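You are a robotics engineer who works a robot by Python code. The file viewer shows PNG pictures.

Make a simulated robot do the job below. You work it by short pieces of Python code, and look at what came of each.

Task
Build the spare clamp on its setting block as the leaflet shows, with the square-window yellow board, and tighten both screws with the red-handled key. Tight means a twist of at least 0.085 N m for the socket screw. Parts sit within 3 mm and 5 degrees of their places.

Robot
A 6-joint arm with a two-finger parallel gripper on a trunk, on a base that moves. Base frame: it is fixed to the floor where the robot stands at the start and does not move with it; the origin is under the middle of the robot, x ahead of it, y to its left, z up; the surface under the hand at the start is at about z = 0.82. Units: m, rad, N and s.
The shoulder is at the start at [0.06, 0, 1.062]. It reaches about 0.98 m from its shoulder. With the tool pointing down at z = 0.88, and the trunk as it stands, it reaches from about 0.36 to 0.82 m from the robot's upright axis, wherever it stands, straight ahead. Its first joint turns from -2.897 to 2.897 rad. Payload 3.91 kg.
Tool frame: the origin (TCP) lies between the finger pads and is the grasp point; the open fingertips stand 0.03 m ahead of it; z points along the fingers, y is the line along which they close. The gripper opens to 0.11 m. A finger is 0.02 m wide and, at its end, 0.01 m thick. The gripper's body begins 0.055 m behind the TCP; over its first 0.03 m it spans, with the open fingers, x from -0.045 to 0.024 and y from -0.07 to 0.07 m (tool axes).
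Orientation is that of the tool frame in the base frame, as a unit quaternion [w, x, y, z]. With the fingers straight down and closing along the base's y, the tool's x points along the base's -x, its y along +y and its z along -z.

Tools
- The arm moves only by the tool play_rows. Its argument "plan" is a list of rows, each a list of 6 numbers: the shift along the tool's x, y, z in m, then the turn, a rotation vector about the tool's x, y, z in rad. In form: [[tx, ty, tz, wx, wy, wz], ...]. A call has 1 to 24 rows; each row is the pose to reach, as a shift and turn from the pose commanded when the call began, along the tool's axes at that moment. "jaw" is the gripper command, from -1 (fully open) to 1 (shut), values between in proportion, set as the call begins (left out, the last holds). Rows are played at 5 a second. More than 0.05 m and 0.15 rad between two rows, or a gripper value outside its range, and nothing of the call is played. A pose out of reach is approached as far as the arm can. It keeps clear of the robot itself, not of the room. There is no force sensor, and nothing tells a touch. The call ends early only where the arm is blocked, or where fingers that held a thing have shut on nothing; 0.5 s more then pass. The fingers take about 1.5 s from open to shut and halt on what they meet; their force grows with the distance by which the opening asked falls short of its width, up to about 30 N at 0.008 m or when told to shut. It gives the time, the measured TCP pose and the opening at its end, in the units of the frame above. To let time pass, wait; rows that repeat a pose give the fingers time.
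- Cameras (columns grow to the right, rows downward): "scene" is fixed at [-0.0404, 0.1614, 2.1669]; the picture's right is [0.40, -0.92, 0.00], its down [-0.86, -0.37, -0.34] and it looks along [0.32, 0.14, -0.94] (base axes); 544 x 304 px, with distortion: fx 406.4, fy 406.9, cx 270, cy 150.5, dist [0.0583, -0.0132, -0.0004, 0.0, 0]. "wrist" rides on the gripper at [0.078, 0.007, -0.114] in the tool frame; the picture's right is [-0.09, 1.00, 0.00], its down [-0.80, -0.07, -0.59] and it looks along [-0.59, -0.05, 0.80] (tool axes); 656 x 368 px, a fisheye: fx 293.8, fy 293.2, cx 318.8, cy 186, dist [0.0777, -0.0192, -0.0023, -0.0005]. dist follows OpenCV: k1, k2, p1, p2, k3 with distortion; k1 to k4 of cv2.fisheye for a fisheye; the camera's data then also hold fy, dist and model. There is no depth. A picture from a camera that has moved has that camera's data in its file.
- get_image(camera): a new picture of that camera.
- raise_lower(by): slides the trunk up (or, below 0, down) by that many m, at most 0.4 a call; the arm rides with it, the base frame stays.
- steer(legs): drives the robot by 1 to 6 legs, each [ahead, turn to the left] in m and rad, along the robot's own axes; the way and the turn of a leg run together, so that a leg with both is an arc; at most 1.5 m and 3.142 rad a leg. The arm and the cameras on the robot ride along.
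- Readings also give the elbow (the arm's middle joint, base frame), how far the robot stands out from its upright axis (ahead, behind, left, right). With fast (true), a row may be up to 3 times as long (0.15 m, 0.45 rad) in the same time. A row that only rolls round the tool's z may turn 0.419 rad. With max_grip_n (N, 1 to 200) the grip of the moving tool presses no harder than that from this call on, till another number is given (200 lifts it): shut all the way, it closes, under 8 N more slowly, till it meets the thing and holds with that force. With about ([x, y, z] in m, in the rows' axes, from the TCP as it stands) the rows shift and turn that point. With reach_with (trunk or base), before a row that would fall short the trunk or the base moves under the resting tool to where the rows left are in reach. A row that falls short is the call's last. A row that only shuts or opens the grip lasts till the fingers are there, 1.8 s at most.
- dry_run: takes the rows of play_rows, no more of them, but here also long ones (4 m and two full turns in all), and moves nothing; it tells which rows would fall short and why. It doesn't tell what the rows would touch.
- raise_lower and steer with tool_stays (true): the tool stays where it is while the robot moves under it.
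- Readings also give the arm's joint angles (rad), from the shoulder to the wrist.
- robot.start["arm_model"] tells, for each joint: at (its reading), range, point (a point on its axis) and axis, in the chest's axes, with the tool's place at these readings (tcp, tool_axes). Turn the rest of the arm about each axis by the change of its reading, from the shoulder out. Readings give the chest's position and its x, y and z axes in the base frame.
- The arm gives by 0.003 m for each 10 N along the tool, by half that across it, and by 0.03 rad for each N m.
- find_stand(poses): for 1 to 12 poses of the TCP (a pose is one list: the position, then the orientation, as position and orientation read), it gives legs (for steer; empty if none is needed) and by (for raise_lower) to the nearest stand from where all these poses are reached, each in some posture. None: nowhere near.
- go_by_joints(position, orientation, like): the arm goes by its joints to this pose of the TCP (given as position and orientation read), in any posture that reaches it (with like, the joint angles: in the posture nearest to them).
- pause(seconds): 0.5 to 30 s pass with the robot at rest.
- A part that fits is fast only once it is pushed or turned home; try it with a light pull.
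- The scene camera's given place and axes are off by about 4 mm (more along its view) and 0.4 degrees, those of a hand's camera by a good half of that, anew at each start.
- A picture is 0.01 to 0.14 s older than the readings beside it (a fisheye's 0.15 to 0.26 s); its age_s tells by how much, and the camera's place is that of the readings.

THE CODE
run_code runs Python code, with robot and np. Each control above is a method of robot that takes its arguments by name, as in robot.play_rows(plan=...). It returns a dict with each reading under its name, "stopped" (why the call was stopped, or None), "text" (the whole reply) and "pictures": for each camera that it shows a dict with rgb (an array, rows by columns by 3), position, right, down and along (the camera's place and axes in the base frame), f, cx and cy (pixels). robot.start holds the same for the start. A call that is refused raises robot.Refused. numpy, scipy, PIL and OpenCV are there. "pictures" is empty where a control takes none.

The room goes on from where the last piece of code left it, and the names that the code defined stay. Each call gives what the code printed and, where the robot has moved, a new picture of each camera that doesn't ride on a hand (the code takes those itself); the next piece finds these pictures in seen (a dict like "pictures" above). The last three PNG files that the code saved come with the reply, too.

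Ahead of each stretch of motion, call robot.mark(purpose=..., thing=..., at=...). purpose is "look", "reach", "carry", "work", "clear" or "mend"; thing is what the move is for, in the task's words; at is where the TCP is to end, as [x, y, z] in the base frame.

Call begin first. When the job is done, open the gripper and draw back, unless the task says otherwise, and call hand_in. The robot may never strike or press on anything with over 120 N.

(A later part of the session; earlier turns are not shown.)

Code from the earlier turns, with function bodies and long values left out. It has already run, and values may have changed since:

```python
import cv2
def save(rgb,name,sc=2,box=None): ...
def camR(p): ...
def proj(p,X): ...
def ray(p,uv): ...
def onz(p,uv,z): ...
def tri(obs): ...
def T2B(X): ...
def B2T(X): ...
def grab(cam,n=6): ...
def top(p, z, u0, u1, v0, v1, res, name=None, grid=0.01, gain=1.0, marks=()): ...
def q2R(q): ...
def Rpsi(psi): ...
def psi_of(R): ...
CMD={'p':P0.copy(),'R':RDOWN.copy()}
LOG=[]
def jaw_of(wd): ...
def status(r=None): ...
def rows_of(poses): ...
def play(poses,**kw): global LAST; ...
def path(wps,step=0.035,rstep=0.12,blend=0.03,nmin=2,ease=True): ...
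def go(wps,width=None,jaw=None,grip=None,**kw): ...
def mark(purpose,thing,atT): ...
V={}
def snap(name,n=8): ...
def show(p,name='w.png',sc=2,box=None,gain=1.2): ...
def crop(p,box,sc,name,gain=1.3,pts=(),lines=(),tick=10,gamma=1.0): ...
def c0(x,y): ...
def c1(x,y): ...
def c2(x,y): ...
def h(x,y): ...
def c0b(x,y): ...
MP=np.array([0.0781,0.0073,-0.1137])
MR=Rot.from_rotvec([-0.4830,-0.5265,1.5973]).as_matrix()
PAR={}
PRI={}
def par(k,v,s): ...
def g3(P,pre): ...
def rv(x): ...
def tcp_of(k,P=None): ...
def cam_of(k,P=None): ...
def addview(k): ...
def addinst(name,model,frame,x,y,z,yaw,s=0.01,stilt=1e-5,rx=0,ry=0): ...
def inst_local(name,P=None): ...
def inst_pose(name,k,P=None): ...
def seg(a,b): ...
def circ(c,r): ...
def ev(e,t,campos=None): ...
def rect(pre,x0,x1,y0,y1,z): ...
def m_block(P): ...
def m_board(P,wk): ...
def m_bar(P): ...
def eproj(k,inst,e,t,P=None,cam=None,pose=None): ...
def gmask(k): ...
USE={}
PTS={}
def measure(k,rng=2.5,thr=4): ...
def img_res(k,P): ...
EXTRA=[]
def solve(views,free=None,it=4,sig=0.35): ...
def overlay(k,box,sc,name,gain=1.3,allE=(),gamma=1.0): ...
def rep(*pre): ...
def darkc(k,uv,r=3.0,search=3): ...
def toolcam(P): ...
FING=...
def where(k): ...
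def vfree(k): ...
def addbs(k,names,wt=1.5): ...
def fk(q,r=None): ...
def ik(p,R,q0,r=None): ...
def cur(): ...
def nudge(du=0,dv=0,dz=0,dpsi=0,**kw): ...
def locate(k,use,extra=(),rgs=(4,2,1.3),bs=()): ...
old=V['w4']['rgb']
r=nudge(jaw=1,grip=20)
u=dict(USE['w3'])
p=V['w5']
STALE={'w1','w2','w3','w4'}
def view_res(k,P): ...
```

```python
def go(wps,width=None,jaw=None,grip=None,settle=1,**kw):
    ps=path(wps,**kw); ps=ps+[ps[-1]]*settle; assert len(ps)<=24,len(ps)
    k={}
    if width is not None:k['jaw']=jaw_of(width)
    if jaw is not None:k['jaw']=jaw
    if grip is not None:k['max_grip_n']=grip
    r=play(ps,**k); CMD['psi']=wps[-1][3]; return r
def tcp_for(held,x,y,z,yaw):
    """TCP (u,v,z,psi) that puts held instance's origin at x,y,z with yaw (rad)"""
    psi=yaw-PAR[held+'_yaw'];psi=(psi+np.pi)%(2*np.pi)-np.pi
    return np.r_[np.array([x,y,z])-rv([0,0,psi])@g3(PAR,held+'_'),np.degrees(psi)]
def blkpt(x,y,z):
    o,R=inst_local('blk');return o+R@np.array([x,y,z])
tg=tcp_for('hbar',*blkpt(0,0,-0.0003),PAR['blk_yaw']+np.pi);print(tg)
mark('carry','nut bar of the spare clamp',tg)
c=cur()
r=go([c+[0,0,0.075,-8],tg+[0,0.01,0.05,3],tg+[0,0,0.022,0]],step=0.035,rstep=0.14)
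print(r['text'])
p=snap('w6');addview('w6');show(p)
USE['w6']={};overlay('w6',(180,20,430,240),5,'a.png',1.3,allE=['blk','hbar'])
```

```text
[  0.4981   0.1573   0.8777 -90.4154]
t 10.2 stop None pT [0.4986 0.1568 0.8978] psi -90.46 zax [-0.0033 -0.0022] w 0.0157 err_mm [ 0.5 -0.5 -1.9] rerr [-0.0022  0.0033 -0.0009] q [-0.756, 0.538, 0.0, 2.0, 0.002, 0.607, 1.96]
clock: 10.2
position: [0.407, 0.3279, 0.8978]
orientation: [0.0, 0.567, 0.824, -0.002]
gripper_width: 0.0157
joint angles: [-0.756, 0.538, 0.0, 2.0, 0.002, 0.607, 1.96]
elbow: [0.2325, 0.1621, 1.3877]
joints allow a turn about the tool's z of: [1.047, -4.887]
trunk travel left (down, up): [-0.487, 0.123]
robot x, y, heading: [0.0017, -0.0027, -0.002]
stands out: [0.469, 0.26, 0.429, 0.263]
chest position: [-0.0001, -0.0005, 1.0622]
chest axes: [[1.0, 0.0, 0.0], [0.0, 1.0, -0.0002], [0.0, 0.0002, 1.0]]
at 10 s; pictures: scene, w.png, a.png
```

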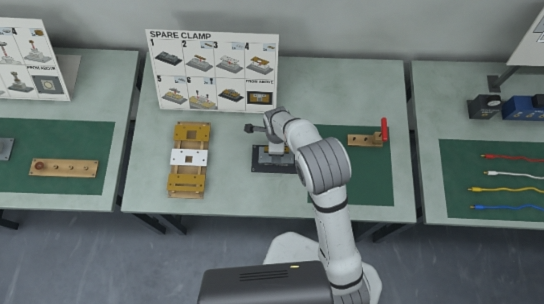

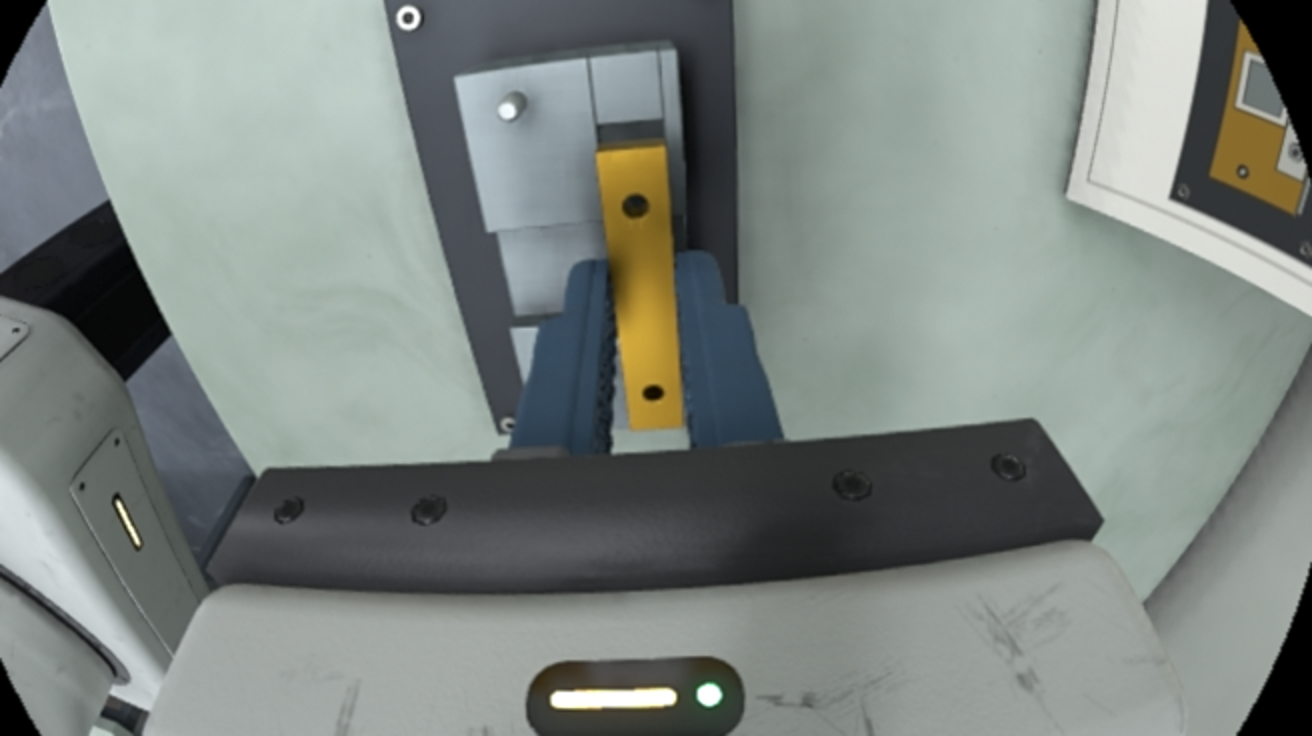

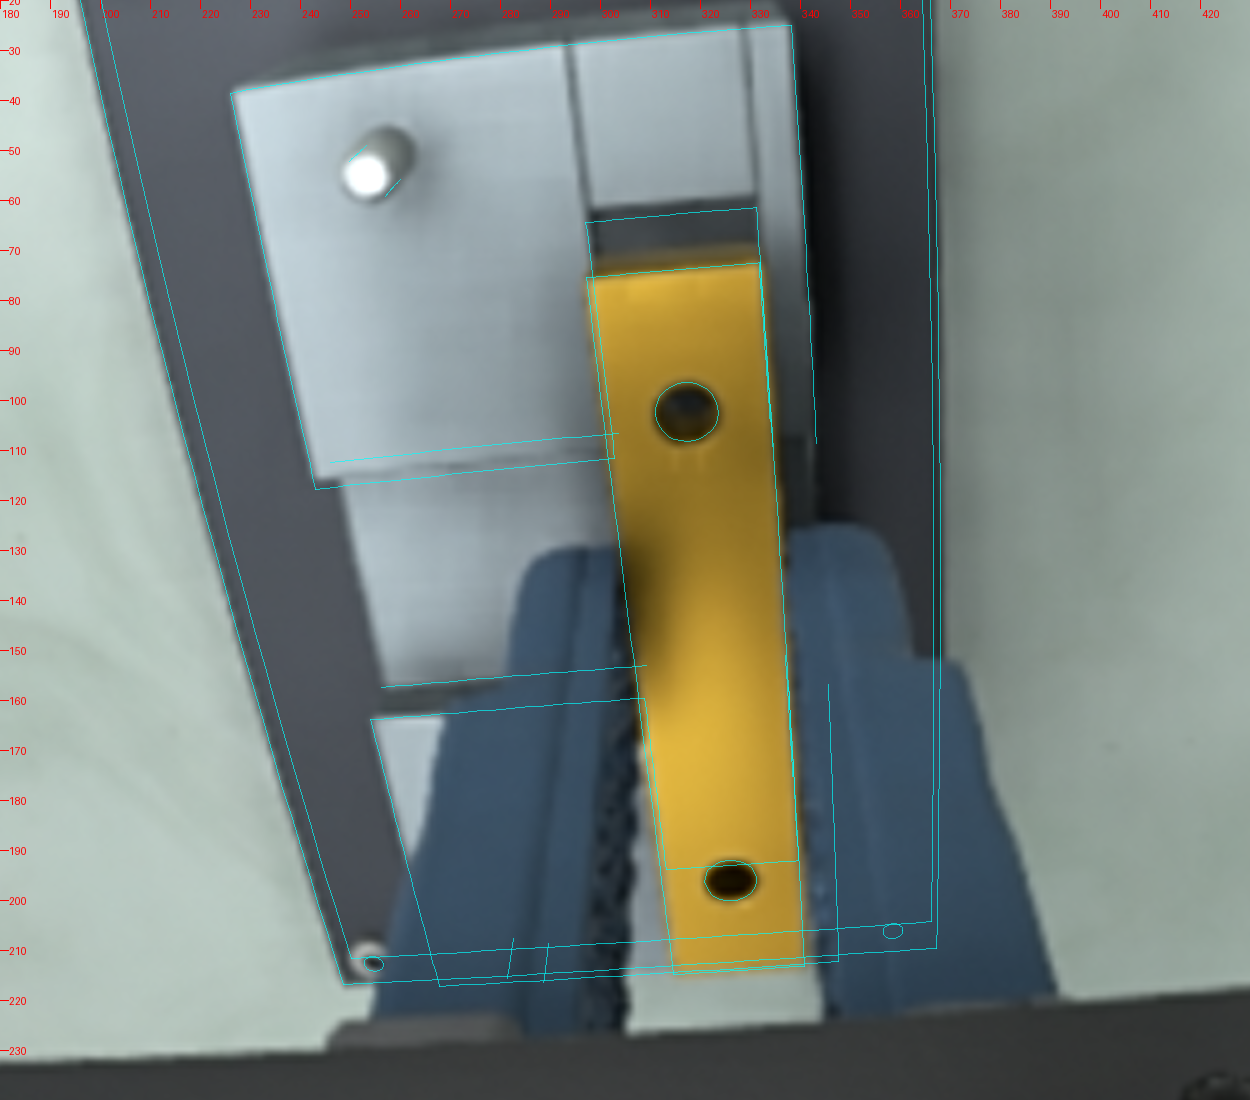

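```python
PAR['B_pl']=0.043;PAR['B_c']=0.016
PTS['w6']=[('blk',lambda P:[P['pin_x'],P['pin_y'],P['pin_h']],np.array([180+366/5,20+176/5]),1.0)]
addbs('w6',['bsNL','bsNR'])
USE['w6']={'blk':'nL nR:0:0.3 eL peL cL cR fL:0.4:1 PN PF','hbar':USE['w5']['hbar']}
for rg in(3,2,1.3):
    measure('w6',rg);print(solve(['w6'],vfree('w6')))
for rg in(1.6,1.3):
    for k in USE:measure(k,rg)
    print(solve(list(USE),it=4))
rep('he_','mn_','eb','tab','fg');rep('B_','pin','scr','bd_','hp','hs','ww','yw','bar');rep('blk','wb','yb','hbar')
for k in USE:where(k)
def rel(k,held,ref='blk',pt=(0,0,0)):
    o,R=inst_pose(held,k);ob,Rb=inst_pose(ref,k);Rr=Rb.T@R
    d=(o+R@np.array(pt)-ob)@Rb;yaw=np.degrees(np.arctan2(Rr[1,0],Rr[0,0]))
    print(held,'in',ref,np.round(d*1000,2),'yaw %.2f'%yaw,'zaxis',np.round(Rr[:2,2]*1000,1));return d*1000,yaw
rel('w6','hbar')
overlay('w6',(180,0,430,240),5,'a.png',1.3)
```

```text
bsNL [-0.3 -0.9]
bsNR [ 0.  -0.3]
{'w6': (157, 0.37)}
{'w6': (158, 0.37)}
{'w6': (156, 0.37)}
{'w0': (224, 0.2), 'w1': (343, 0.19), 'w2': (369, 0.19), 'w3': (266, 0.18), 'w4': (261, 0.14), 'w5': (266, 0.19), 'w6': (158, 0.19)}
{'w0': (223, 0.2), 'w1': (340, 0.19), 'w2': (366, 0.18), 'w3': (265, 0.18), 'w4': (259, 0.17), 'w5': (266, 0.17), 'w6': (157, 0.18)}
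he_x -3.47(0.34)  he_rx 0.49(1.15)  mn_x -0.05(0.26)  mn_rx 0.11(1.02)  he_y -2.36(0.25)  he_ry 1.80(1.21)  mn_y -0.01(0.26)  mn_ry 0.57(1.02)  he_z 4.09(0.45)  he_rz 2.41(1.97)  mn_z -0.05(0.27)  mn_rz -0.17(1.03)  eb 0.06(0.02)  tab 819.97(0.51)  fg_w 9.54(0.18)  fg_g 0.91(0.16)  fg_z 30.03(0.28)
B_n -42.93(0.10)  B_f 12.99(0.14)  B_l 59.87(0.11)  B_c 16.34(0.08)  B_pw 8.70(0.07)  B_pl 42.84(0.11)  B_d 7.88(0.07)  B_pz -27.93(0.25)  B_pn -68.83(0.15)  B_pf 31.01(0.19)  B_pL 84.68(0.20)  B_sn -61.13(0.13)  B_sf 23.28(0.28)  B_sl 77.09(0.15)  B_sz -24.59(0.11)  B_sr 1.60(4.00)  pin_x -27.99(0.07)  pin_y 51.11(0.09)  pin_r 2.40(4.00)  scr_y 28.09(0.04)  bd_n -48.23(0.10)  bd_f 10.25(0.06)  bd_l 62.27(0.11)  hp_r 3.30(0.03)  hs_r 3.29(0.04)  ww_c -25.45(0.10)  ww 12.46(0.05)  yw_c -25.33(0.15)  yw 17.06(0.11)  bar_w 7.88(0.03)  bar_l 41.91(0.08)  bar_r 2.97(0.03)  bar_x 464.80(0.42)  bar_y 299.15(0.39)  bar_z 827.43(0.59)  bar_yaw -100.55(0.13)  pin_h 11.32(0.33)
blk_x 498.14(0.42)  blk_y 155.93(0.42)  blk_z 855.27(0.54)  blk_yaw -0.61(0.12)  wb_x 491.29(0.65)  wb_y 456.42(0.49)  wb_z 839.82(0.65)  wb_yaw -0.65(0.13)  yb_x 581.44(0.72)  yb_y 455.53(0.58)  yb_z 840.60(0.66)  yb_yaw -0.71(0.15)  hbar_x 1.96(0.31)  hbar_y -0.18(0.11)  hbar_z -22.62(0.50)  hbar_yaw -90.20(0.12)  hbar_rx 0.63(3.92)  hbar_ry -7.03(3.03)
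w0 tcp [ 337.54  266.02 1175.54] psi -21.38 tip [ 337.58  266.01 1145.54] err [ 0.49 -0.15  0.04] rerr [-0.4 -1.3  0.3]
w1 tcp [460.44 301.11 986.87] psi -10.03 tip [460.35 301.   956.87] err [ 0.44 -1.89  1.87] rerr [-3.4  3.   1.3]
w2 tcp [465.93 301.07 907.52] psi -10.04 tip [465.77 300.96 877.52] err [ 0.93 -2.43  2.52] rerr [-3.5  5.1  1.1]
w3 tcp [465.99 302.11 854.64] psi -10.59 tip [465.85 302.01 824.64] err [1.69 0.71 5.44] rerr [-3.4  4.6  0.2]
w4 tcp [465.67 301.32 849.69] psi -10.54 tip [465.7  301.35 819.69] err [2.27 2.92 3.19] rerr [ 0.8 -0.9  1.1]
w5 tcp [462.91 298.72 849.64] psi -10.53 tip [462.87 298.72 819.64] err [-0.49  0.32  3.14] rerr [-0.1  1.2  1.2]
w6 tcp [498.62 156.56 897.68] psi -90.47 tip [498.49 156.5  867.69] err [ 0.53 -0.74 -1.97] rerr [-2.1  4.2 -0.9]
hbar in blk [ 0.21 -1.37 19.81] yaw 179.94 zaxis [3.5 9.2]
at 10 s; pictures: a.png
```

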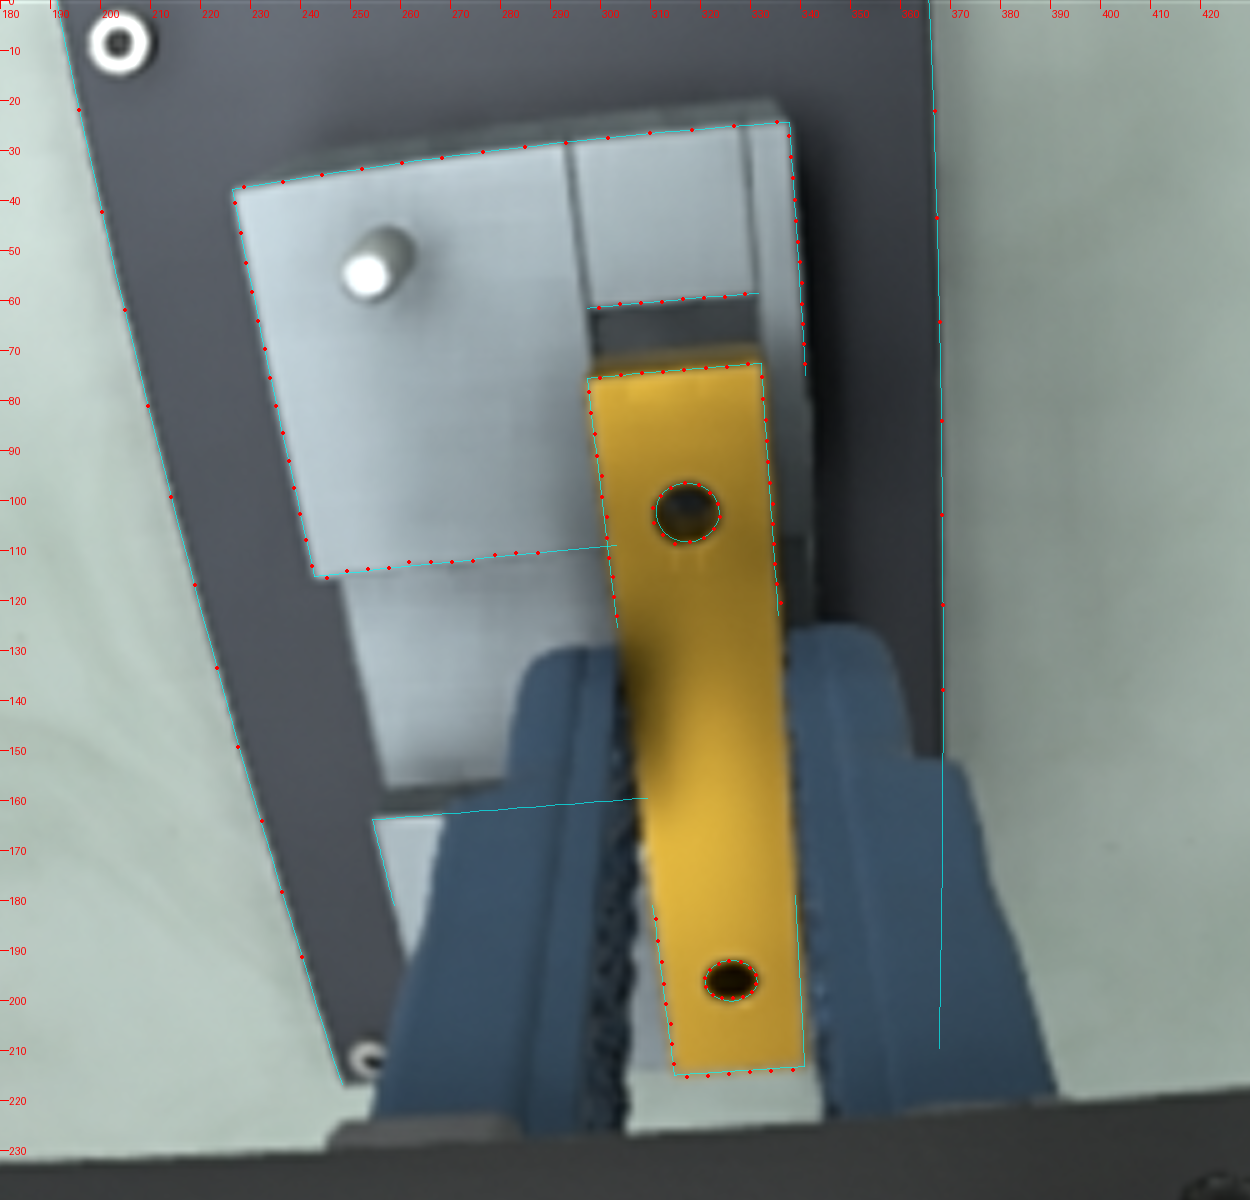

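```python
nudge(0.05,1.0,-11,0.03,step=0.006,ease=False)
locate('w7',USE['w6'],bs=['bsNR']);rel('w7','hbar')
overlay('w7',(180,0,430,240),5,'a.png',1.3)
```

```text
t 10.9 stop None pT [0.4997 0.1575 0.8878] psi -90.37 zax [-0.0044 -0.0006] w 0.0157 err_mm [ 1.6 -0.8 -0.9] rerr [-0.0006  0.0044  0.0003] q [-0.756, 0.557, 0.0, 2.002, 0.002, 0.586, 1.96]
bsNR [ 0.1 -0.2]
{'w7': (156, 0.22)}
w7 tcp [499.07 156.98 891.18] psi -90.39 tip [498.93 156.93 861.18] err [ 0.94 -1.33  2.52] rerr [-1.5  4.6 -0.1]
hbar in blk [ 0.65 -0.93 13.29] yaw -179.98 zaxis [4.  8.6]
at 11 s; pictures: scene, a.png
```

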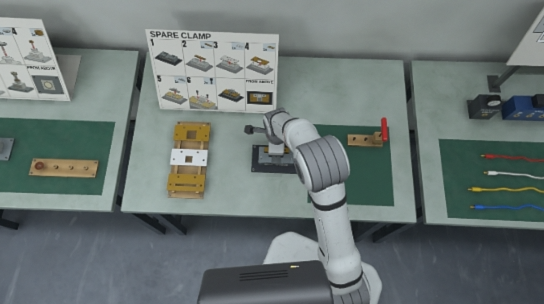

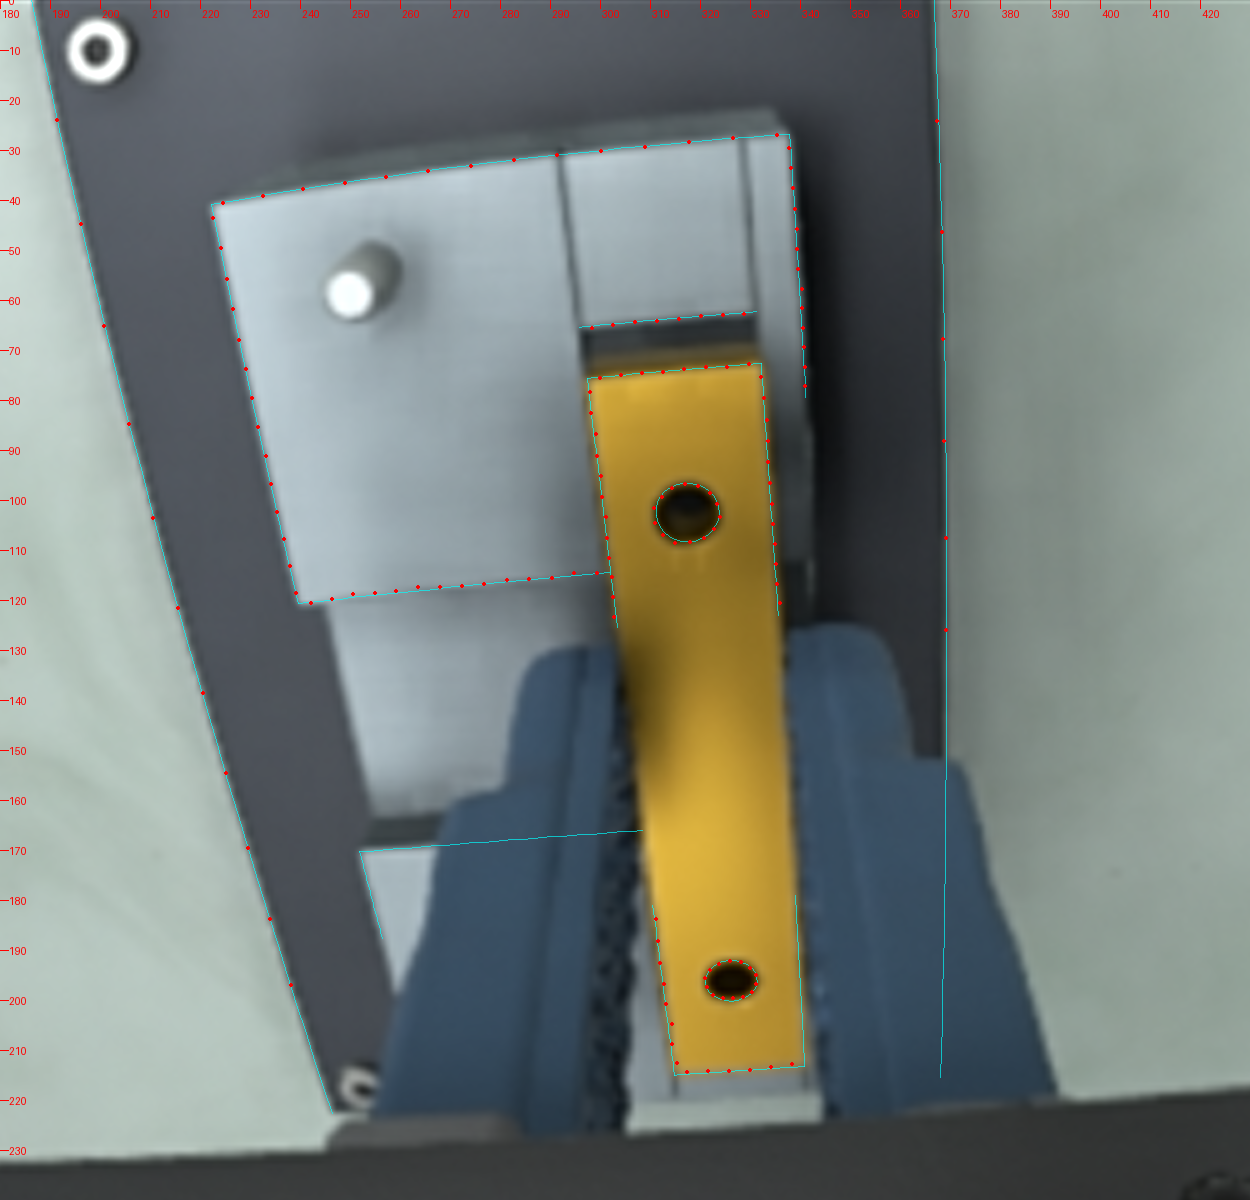

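```python
def stale(k,sxy=0.003,sz=0.01):
    STALE.add(k)
    for a in 'xyz':PRI[k+'_'+a]=(0,sz if a=='z' else sxy);PRI[k+'_r'+a]=(0,0.003)
stale('w6',0.001);stale('w7',0.001)
PTS['w7'].append(('blk',lambda P:[P['pin_x'],P['pin_y'],P['pin_h']],np.array([180+349/5,294/5]),1.0));addbs('w7',['bsNL'])
measure('w7',1.3)
print(solve(list(USE),it=5))
rep('he_','tab');rep('B_','pin','scr');rep('blk','wb','yb','hbar')
for k in('w5','w6','w7'):where(k)
rel('w6','hbar');rel('w7','hbar')
def camtcp(p): 
    R=camR(p)@MR.T;return p['position']-R@MP,R
for (c,r),k in zip(LOG,['w1','w2','w3','w4','w5','w6','w7']):
    q=np.array(r['joint angles']);qc=ik(c['p'],c['R'],q,r)
    print(k,'fk',np.round(B2T(fk(q,r)[0]-c['p'])*1000,1),'tcp',np.round(B2T(r['position']-c['p'])*1000,1),'cam',np.round(B2T(camtcp(V[k])[0]-c['p'])*1000,1),'q-qc',np.round((q-qc)*1000,1),'qvis-qc',np.round((ik(*tcp_of(k),q,r)-qc)*1000,1))
```

```text
bsNL [0.1 0.1]
{'w0': (223, 0.21), 'w1': (340, 0.2), 'w2': (366, 0.18), 'w3': (265, 0.19), 'w4': (259, 0.17), 'w5': (266, 0.16), 'w6': (157, 0.14), 'w7': (160, 0.18)}
he_x -3.45(0.34)  he_rx 0.49(1.14)  he_y -2.38(0.25)  he_ry 1.52(1.20)  he_z 4.13(0.46)  he_rz 2.18(2.02)  tab 819.97(0.56)
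B_n -42.94(0.09)  B_f 13.02(0.13)  B_l 59.84(0.11)  B_c 16.41(0.07)  B_pw 8.70(0.07)  B_pl 42.79(0.10)  B_d 7.87(0.07)  B_pz -27.79(0.24)  B_pn -68.84(0.14)  B_pf 30.98(0.19)  B_pL 84.66(0.20)  B_sn -61.15(0.12)  B_sf 23.26(0.28)  B_sl 77.08(0.14)  B_sz -24.56(0.10)  B_sr 1.60(4.00)  pin_x -27.99(0.07)  pin_y 51.09(0.08)  pin_r 2.40(4.00)  scr_y 28.07(0.04)  pin_h 11.43(0.30)
blk_x 498.25(0.48)  blk_y 155.95(0.46)  blk_z 855.24(0.59)  blk_yaw -0.60(0.13)  wb_x 491.29(0.65)  wb_y 456.40(0.50)  wb_z 839.82(0.67)  wb_yaw -0.63(0.13)  yb_x 581.42(0.72)  yb_y 455.52(0.59)  yb_z 840.61(0.68)  yb_yaw -0.69(0.15)  hbar_x 1.96(0.31)  hbar_y -0.16(0.11)  hbar_z -22.61(0.49)  hbar_yaw -90.18(0.12)  hbar_rx 0.85(3.89)  hbar_ry -5.29(2.77)
w5 tcp [462.94 298.73 849.66] psi -10.53 tip [462.9  298.73 819.66] err [-0.46  0.33  3.16] rerr [-0.1  1.4  1.2]
w6 tcp [498.72 156.57 897.71] psi -90.51 tip [498.58 156.52 867.71] err [ 0.64 -0.74 -1.94] rerr [-1.5  4.6 -1.7]
w7 tcp [499.16 157.07 891.48] psi -90.39 tip [499.05 157.04 861.48] err [ 1.02 -1.23  2.83] rerr [-1.2  3.5 -0.1]
hbar in blk [ 0.21 -1.37 19.86] yaw 179.91 zaxis [3.8 6.9]
hbar in blk [ 0.67 -0.86 13.63] yaw -179.97 zaxis [2.6 6.6]
w1 fk [ 0.6 -2.2  2.4] tcp [ 0.8 -2.3  0.8] cam [ 1.7 -1.4  1.7] q-qc [ 4.  -4.8  0.   0.2 -0.1  5.9 -5.9] qvis-qc [ 3.  -2.3  0.  -2.3 -1.1  9.3 -3.5]
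w2 fk [ 1.3 -2.9 -0.6] tcp [ 3.1 -1.9 -0.8] cam [ 2.2 -1.4 -2.1] q-qc [ 5.9  1.6  0.  -1.  -0.1  5.  -5.8] qvis-qc [ 4.9 -3.4  0.  -2.8  0.7 12.6 -6.5]
w3 fk [ 1.7 -1.1  1.3] tcp [2.4 0.4 1.1] cam [3.  0.8 0.9] q-qc [ 3.5 -0.4  0.  -4.6 -0.1  8.3 -3.1] qvis-qc [  1.1  -5.7   0.  -10.4   0.5  22.   -1.7]
w4 fk [0.3 0.1 3.9] tcp [0.9 0.2 2.7] cam [1.6 0.6 3.2] q-qc [ 0.2 -7.   0.  -1.1 -0.   8.4  0.2] qvis-qc [ -1.6  -0.9   0.  -11.8   0.2  11.6   0.4]
w5 fk [-1.  -0.9  3.8] tcp [-0.4 -0.1  2.9] cam [0.3 0.1 4.2] q-qc [ 0.1 -9.3  0.   4.3 -0.   6.  -1.8] qvis-qc [-0.8 -6.   0.  -0.1  1.4  7.3 -1.6]
w6 fk [ 0.7 -1.2 -1.4] tcp [ 0.5 -0.5 -1.9] cam [ 0.7 -0.7 -2.1] q-qc [ 3.2  4.2  0.  -2.6  1.7  2.  -3.7] qvis-qc [ 2.1  6.   0.  -3.8  0.6  2.7 -0.8]
w7 fk [ 0.9 -2.2 -0. ] tcp [ 1.6 -0.8 -0.9] cam [ 1.7 -0.9 -0.4] q-qc [ 5.4  1.3  0.  -2.5  2.   5.  -5.5] qvis-qc [ 3.3 -3.6  0.  -4.7  0.3 12.  -3.4]
at 11 s; pictures: none, as the robot has not moved
```

```python
def qerr():
    c,r=LOG[-1];q=np.array(r['joint angles']);qc=ik(c['p'],c['R'],q,r)
    print('fk',np.round(B2T(fk(q,r)[0]-c['p'])*1000,1),'q-qc',np.round((q-qc)*1000,1))
nudge(-0.3,0.1,-2.3,0,settle=2);qerr()
snap('w8');addview('w8');stale('w8',0.001,0.001)
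locate('w8',USE['w6'],bs=['bsNL']);rel('w8','hbar')
overlay('w8',(180,0,430,240),5,'a.png',1.3)
```

```text
t 11.5 stop None pT [0.4987 0.1561 0.8882] psi -90.37 zax [-0.0044 -0.0006] w 0.0157 err_mm [ 0.9 -2.3  1.8] rerr [-0.0006  0.0044  0.0003] q [-0.756, 0.56, 0.0, 2.002, 0.002, 0.585, 1.96]
fk [ 0.8 -2.4  0.9] q-qc [ 5.8 -0.3  0.  -3.3  2.   9.2 -6. ]
bsNL [0.1 0.1]
{'w8': (156, 0.22)}
w8 tcp [499.14 157.13 886.98] psi -90.33 tip [499.02 157.08 856.98] err [ 1.31 -1.27  0.63] rerr [-1.9  4.3  0.9]
hbar in blk [ 0.64 -0.81  9.13] yaw -179.91 zaxis [3.4 7.2]
at 12 s; pictures: scene, a.png
```

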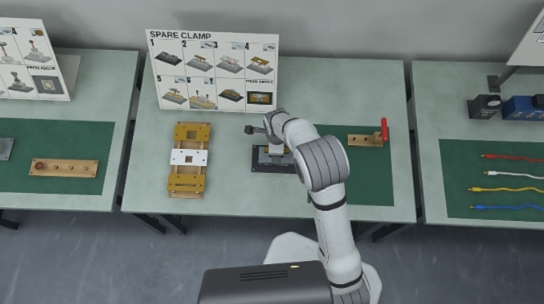

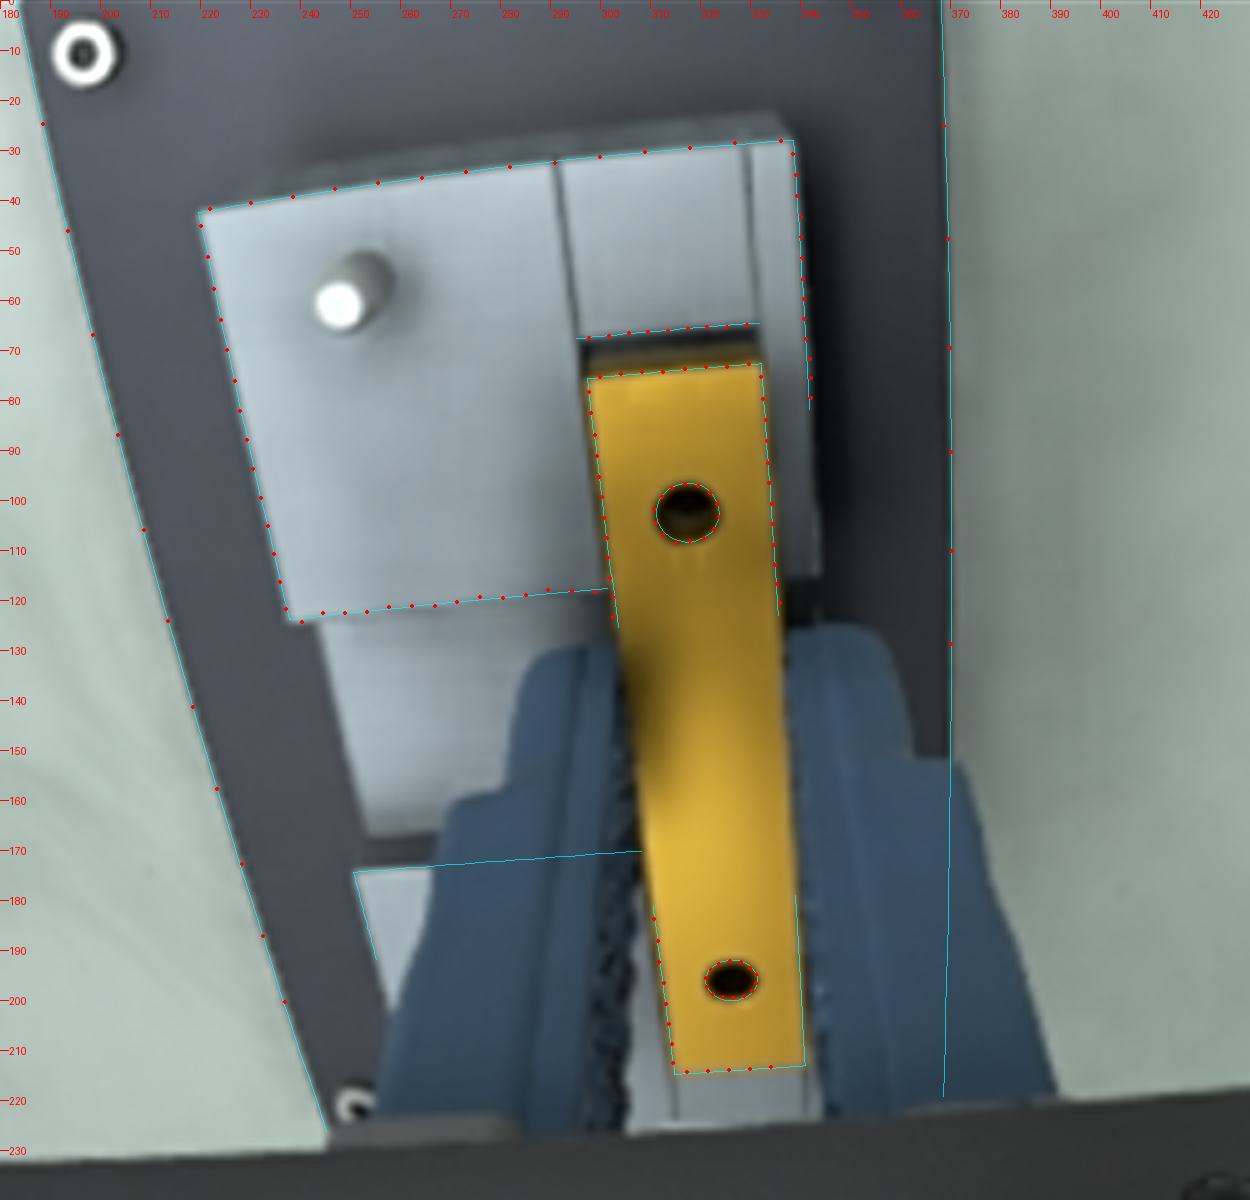

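```python
def loc(k,use,held=None,bs=(),extra=(),rgs=(5,3,2,1.3)):
    snap(k);addview(k);stale(k,0.002,0.003)
    locate(k,use,bs=bs,extra=extra,rgs=rgs)
    if held: return rel(k,held)
nudge(-0.65,0.82,-0.5,0,settle=2);qerr()
loc('w9',USE['w6'],'hbar',['bsNL'])
```

```text
t 12.2 stop None pT [0.4983 0.1579 0.8852] psi -90.37 zax [-0.0044 -0.0006] w 0.0157 err_mm [ 1.1 -1.3 -0.7] rerr [-0.0006  0.0044  0.0003] q [-0.759, 0.56, 0.0, 2.004, 0.002, 0.581, 1.962]
fk [ 0.8 -2.   0.9] q-qc [ 5.1 -0.6  0.  -2.6  2.1  6.9 -6.3]
bsNL [0.1 0.1]
{'w9': (158, 0.22)}
w9 tcp [498.   158.16 886.32] psi -90.37 tip [497.88 158.14 856.32] err [ 0.81 -1.06  0.46] rerr [-0.9  3.8  0.2]
hbar in blk [-0.51  0.23  8.47] yaw -179.95 zaxis [3.  6.2]
at 12 s; pictures: scene
```

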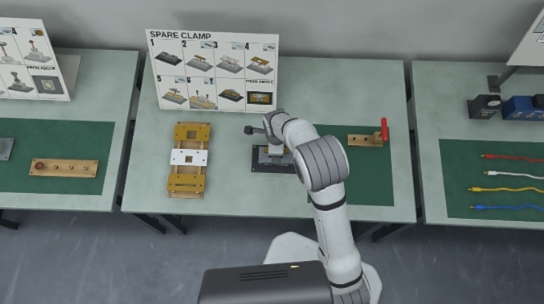

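```python
nudge(0.35,0.0,-8.6,0,settle=2,step=0.005);qerr()
loc('w10',USE['w6'],'hbar',['bsNL'])
overlay('w10',(180,0,430,240),5,'a.png',1.3)
```

```text
t 13.1 stop None pT [0.4994 0.1575 0.8783] psi -90.37 zax [-0.0044 -0.0006] w 0.0157 err_mm [ 1.9 -1.7  1. ] rerr [-0.0006  0.0044  0.0003] q [-0.759, 0.578, 0.0, 2.004, 0.002, 0.562, 1.962]
fk [ 0.9 -1.8  1. ] q-qc [ 4.6 -1.   0.  -2.3  2.   5.7 -5.8]
bsNL [0.1 0.2]
{'w10': (149, 0.22)}
w10 tcp [498.54 158.28 877.59] psi -90.35 tip [498.43 158.25 847.59] err [ 1.01 -0.95  0.34] rerr [-1.   3.7  0.6]
hbar in blk [ 0.04  0.34 -0.26] yaw -179.93 zaxis [2.8 6.3]
at 13 s; pictures: scene, a.png
```

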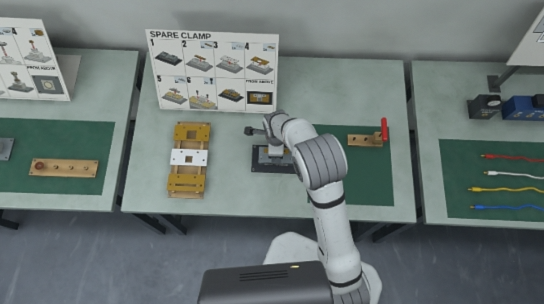

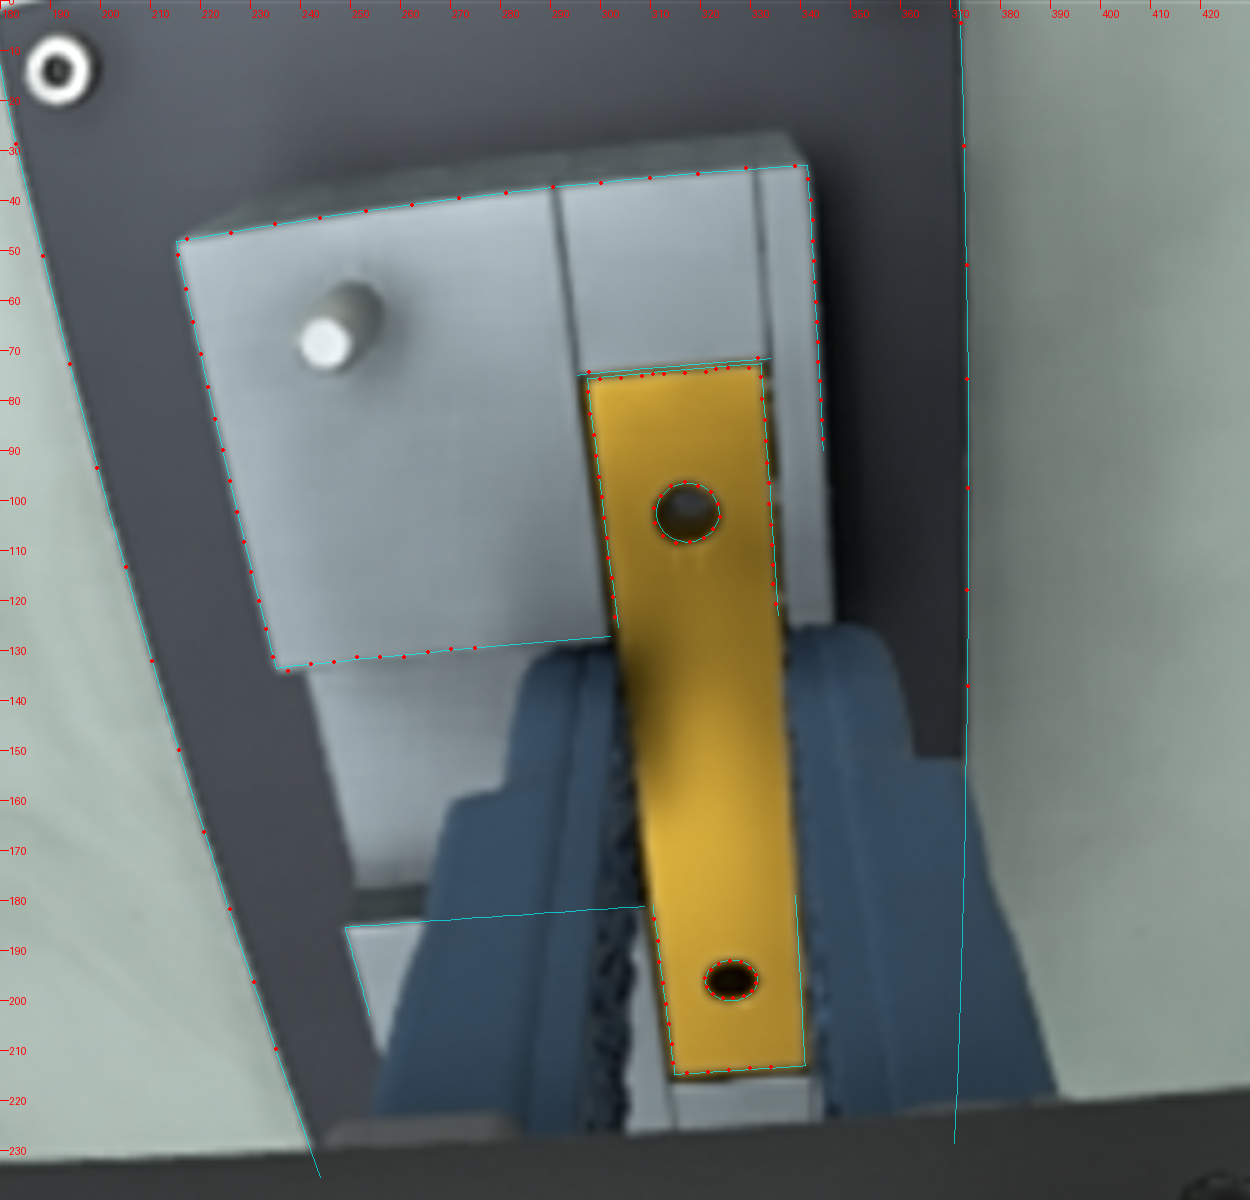

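```python
c=cur()
mark('clear','nut bar of the spare clamp',c+[0,0,0.05,0])
nudge(width=0.03,settle=0)
go([c+[0,0,0.025,0],c+[-0.005,0.01,0.055,0]],width=0.078,settle=0,step=0.03,blend=0.01)
addinst('pbar','bar','T',*blkpt(0,0,-0.0003),-0.6)
loc('w11',{'blk':'nL nR eL eR peL peR cL cR fL fR PN PF','pbar':'hL hR'},bs=['bsNL','bsFL'],extra=['pbar_'],rgs=(8,5,3,2,1.3))
rel('w11','pbar')
overlay('w11',(180,0,430,240),5,'a.png',1.3,allE=['blk']);show(V['w11'])
```

```text
t 13.9 stop None pT [0.499  0.1578 0.8782] psi -90.37 zax [-0.0044 -0.0006] w 0.0306 err_mm [ 1.4 -1.4  0.9] rerr [-0.0006  0.0044  0.0003] q [-0.759, 0.579, 0.0, 2.004, 0.003, 0.564, 1.96]
t 15.2 stop None pT [0.4934 0.1709 0.9313] psi -90.46 zax [-0.0017 -0.0011] w 0.0775 err_mm [ 0.8  1.6 -1. ] rerr [-0.0011  0.0017 -0.0014] q [-0.787, 0.473, 0.0, 1.99, 0.0, 0.677, 1.991]
bsNL [0.1 0.1]
bsFL [-0.5  0. ]
{'w11': (160, 0.21)}
w11 tcp [492.91 168.81 929.97] psi -90.38 tip [492.92 168.81 899.97] err [ 0.37 -0.41 -2.29] rerr [-0.2 -0.6  0.1]
pbar_x 498.19(0.09)  pbar_y 156.23(0.25)  pbar_z 854.93(0.59)  pbar_yaw -0.46(0.16)
pbar in blk [-0.06  0.28 -0.31] yaw 0.14 zaxis [0. 0.]
at 15 s; pictures: scene, a.png, w.png
```

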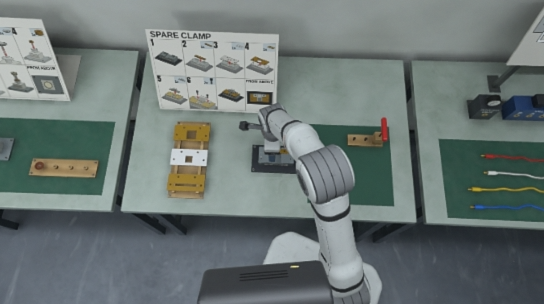

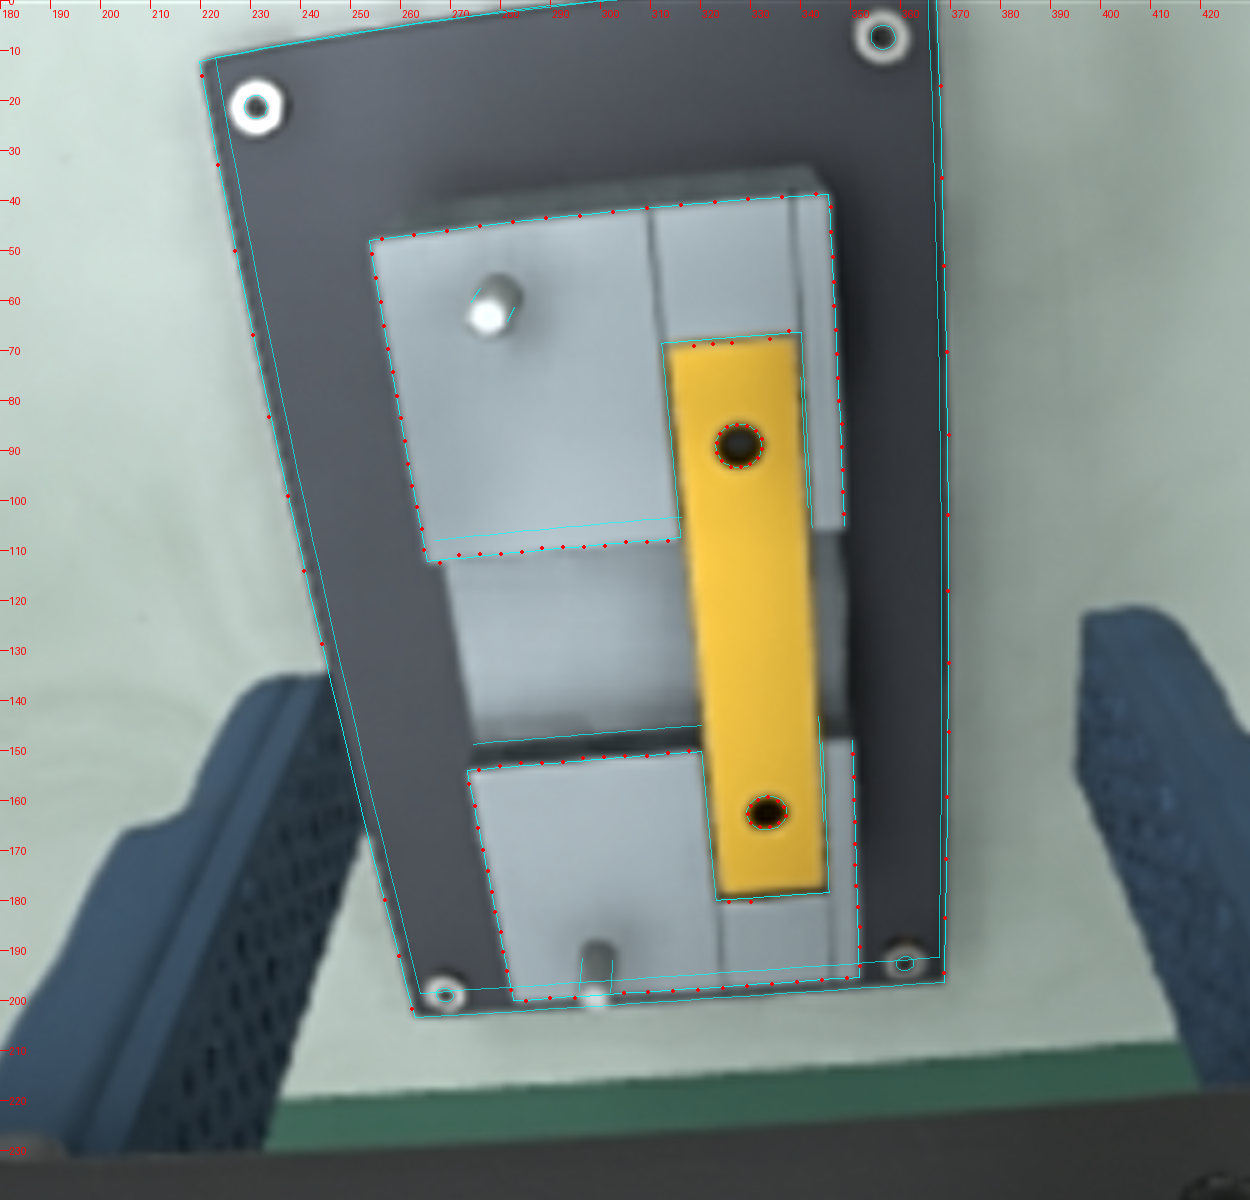

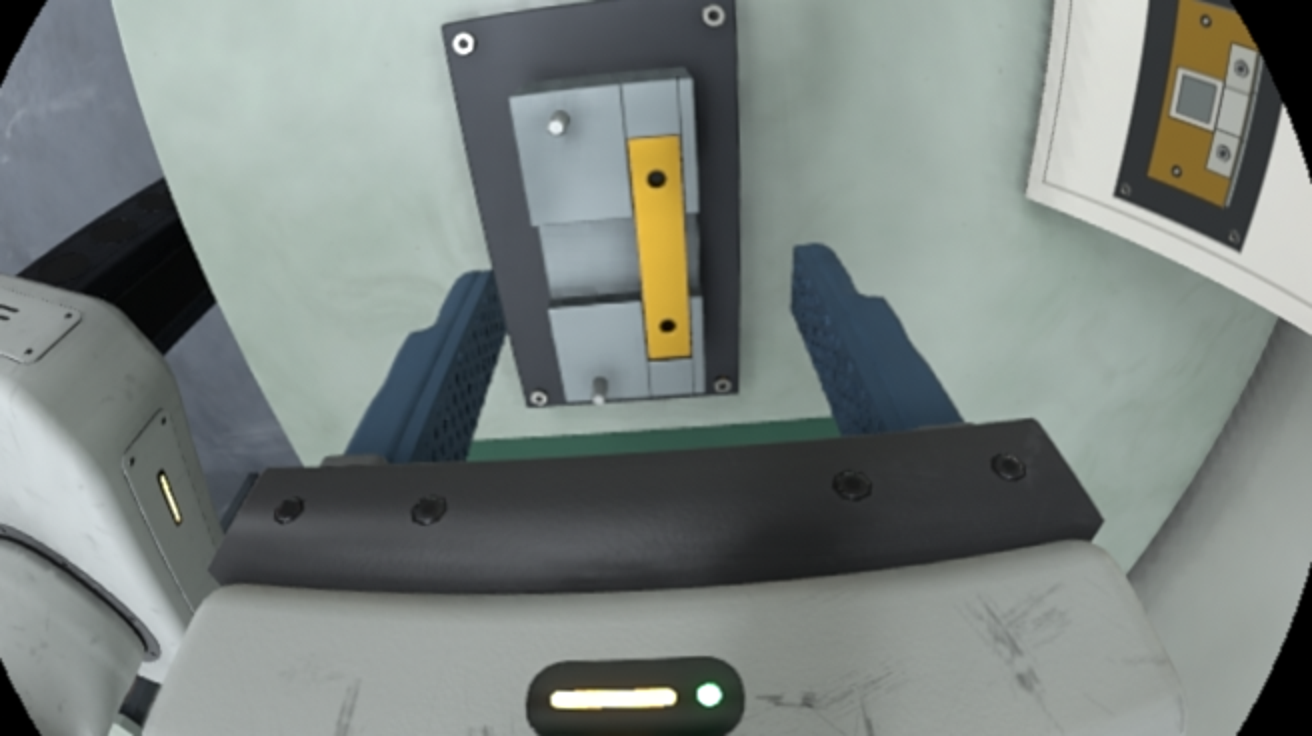

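```python
def instpt(n,x,y,z):
    o,R=inst_local(n);return o+R@np.array([x,y,z])
BC=(PAR['bd_n']+PAR['bd_f'])/2
g=np.r_[instpt('wb',BC,0,0.0245),-90.63];print(g)
mark('reach','white board',g)
go([g+[0,-0.02,0.068,0],g+[0,0,0.03,0]],settle=2,step=0.04,blend=0.04);qerr()
snap('w12');addview('w12')
locate('w12',{'wb':'*','yb':'oF oR hpL hpR hsL hsR wN wL'},rgs=(5,3,2,1.3))
overlay('w12',(200,0,530,240),4.5,'a.png',1.1);show(V['w12'])
```

```text
[  0.4723   0.4566   0.8643 -90.63  ]
t 17.6 stop None pT [0.4728 0.4571 0.8918] psi -90.46 zax [-0.0017 -0.0011] w 0.0775 err_mm [ 0.5  0.5 -2.5] rerr [-0.0011  0.0017  0.0029] q [-1.229, 0.841, 0.0, 1.412, 0.0, 0.89, 2.433]
fk [-1.  -0.5 -2.4] q-qc [-0.7  1.9  0.   3.8  0.  -4.2 -3.8]
{'w12': (212, 0.3)}
w12 tcp [472.66 457.21 892.99] psi -90.37 tip [472.53 457.12 862.99] err [ 0.36  0.61 -1.33] rerr [-3.2  4.3  4.5]
at 18 s; pictures: scene, a.png, w.png
```

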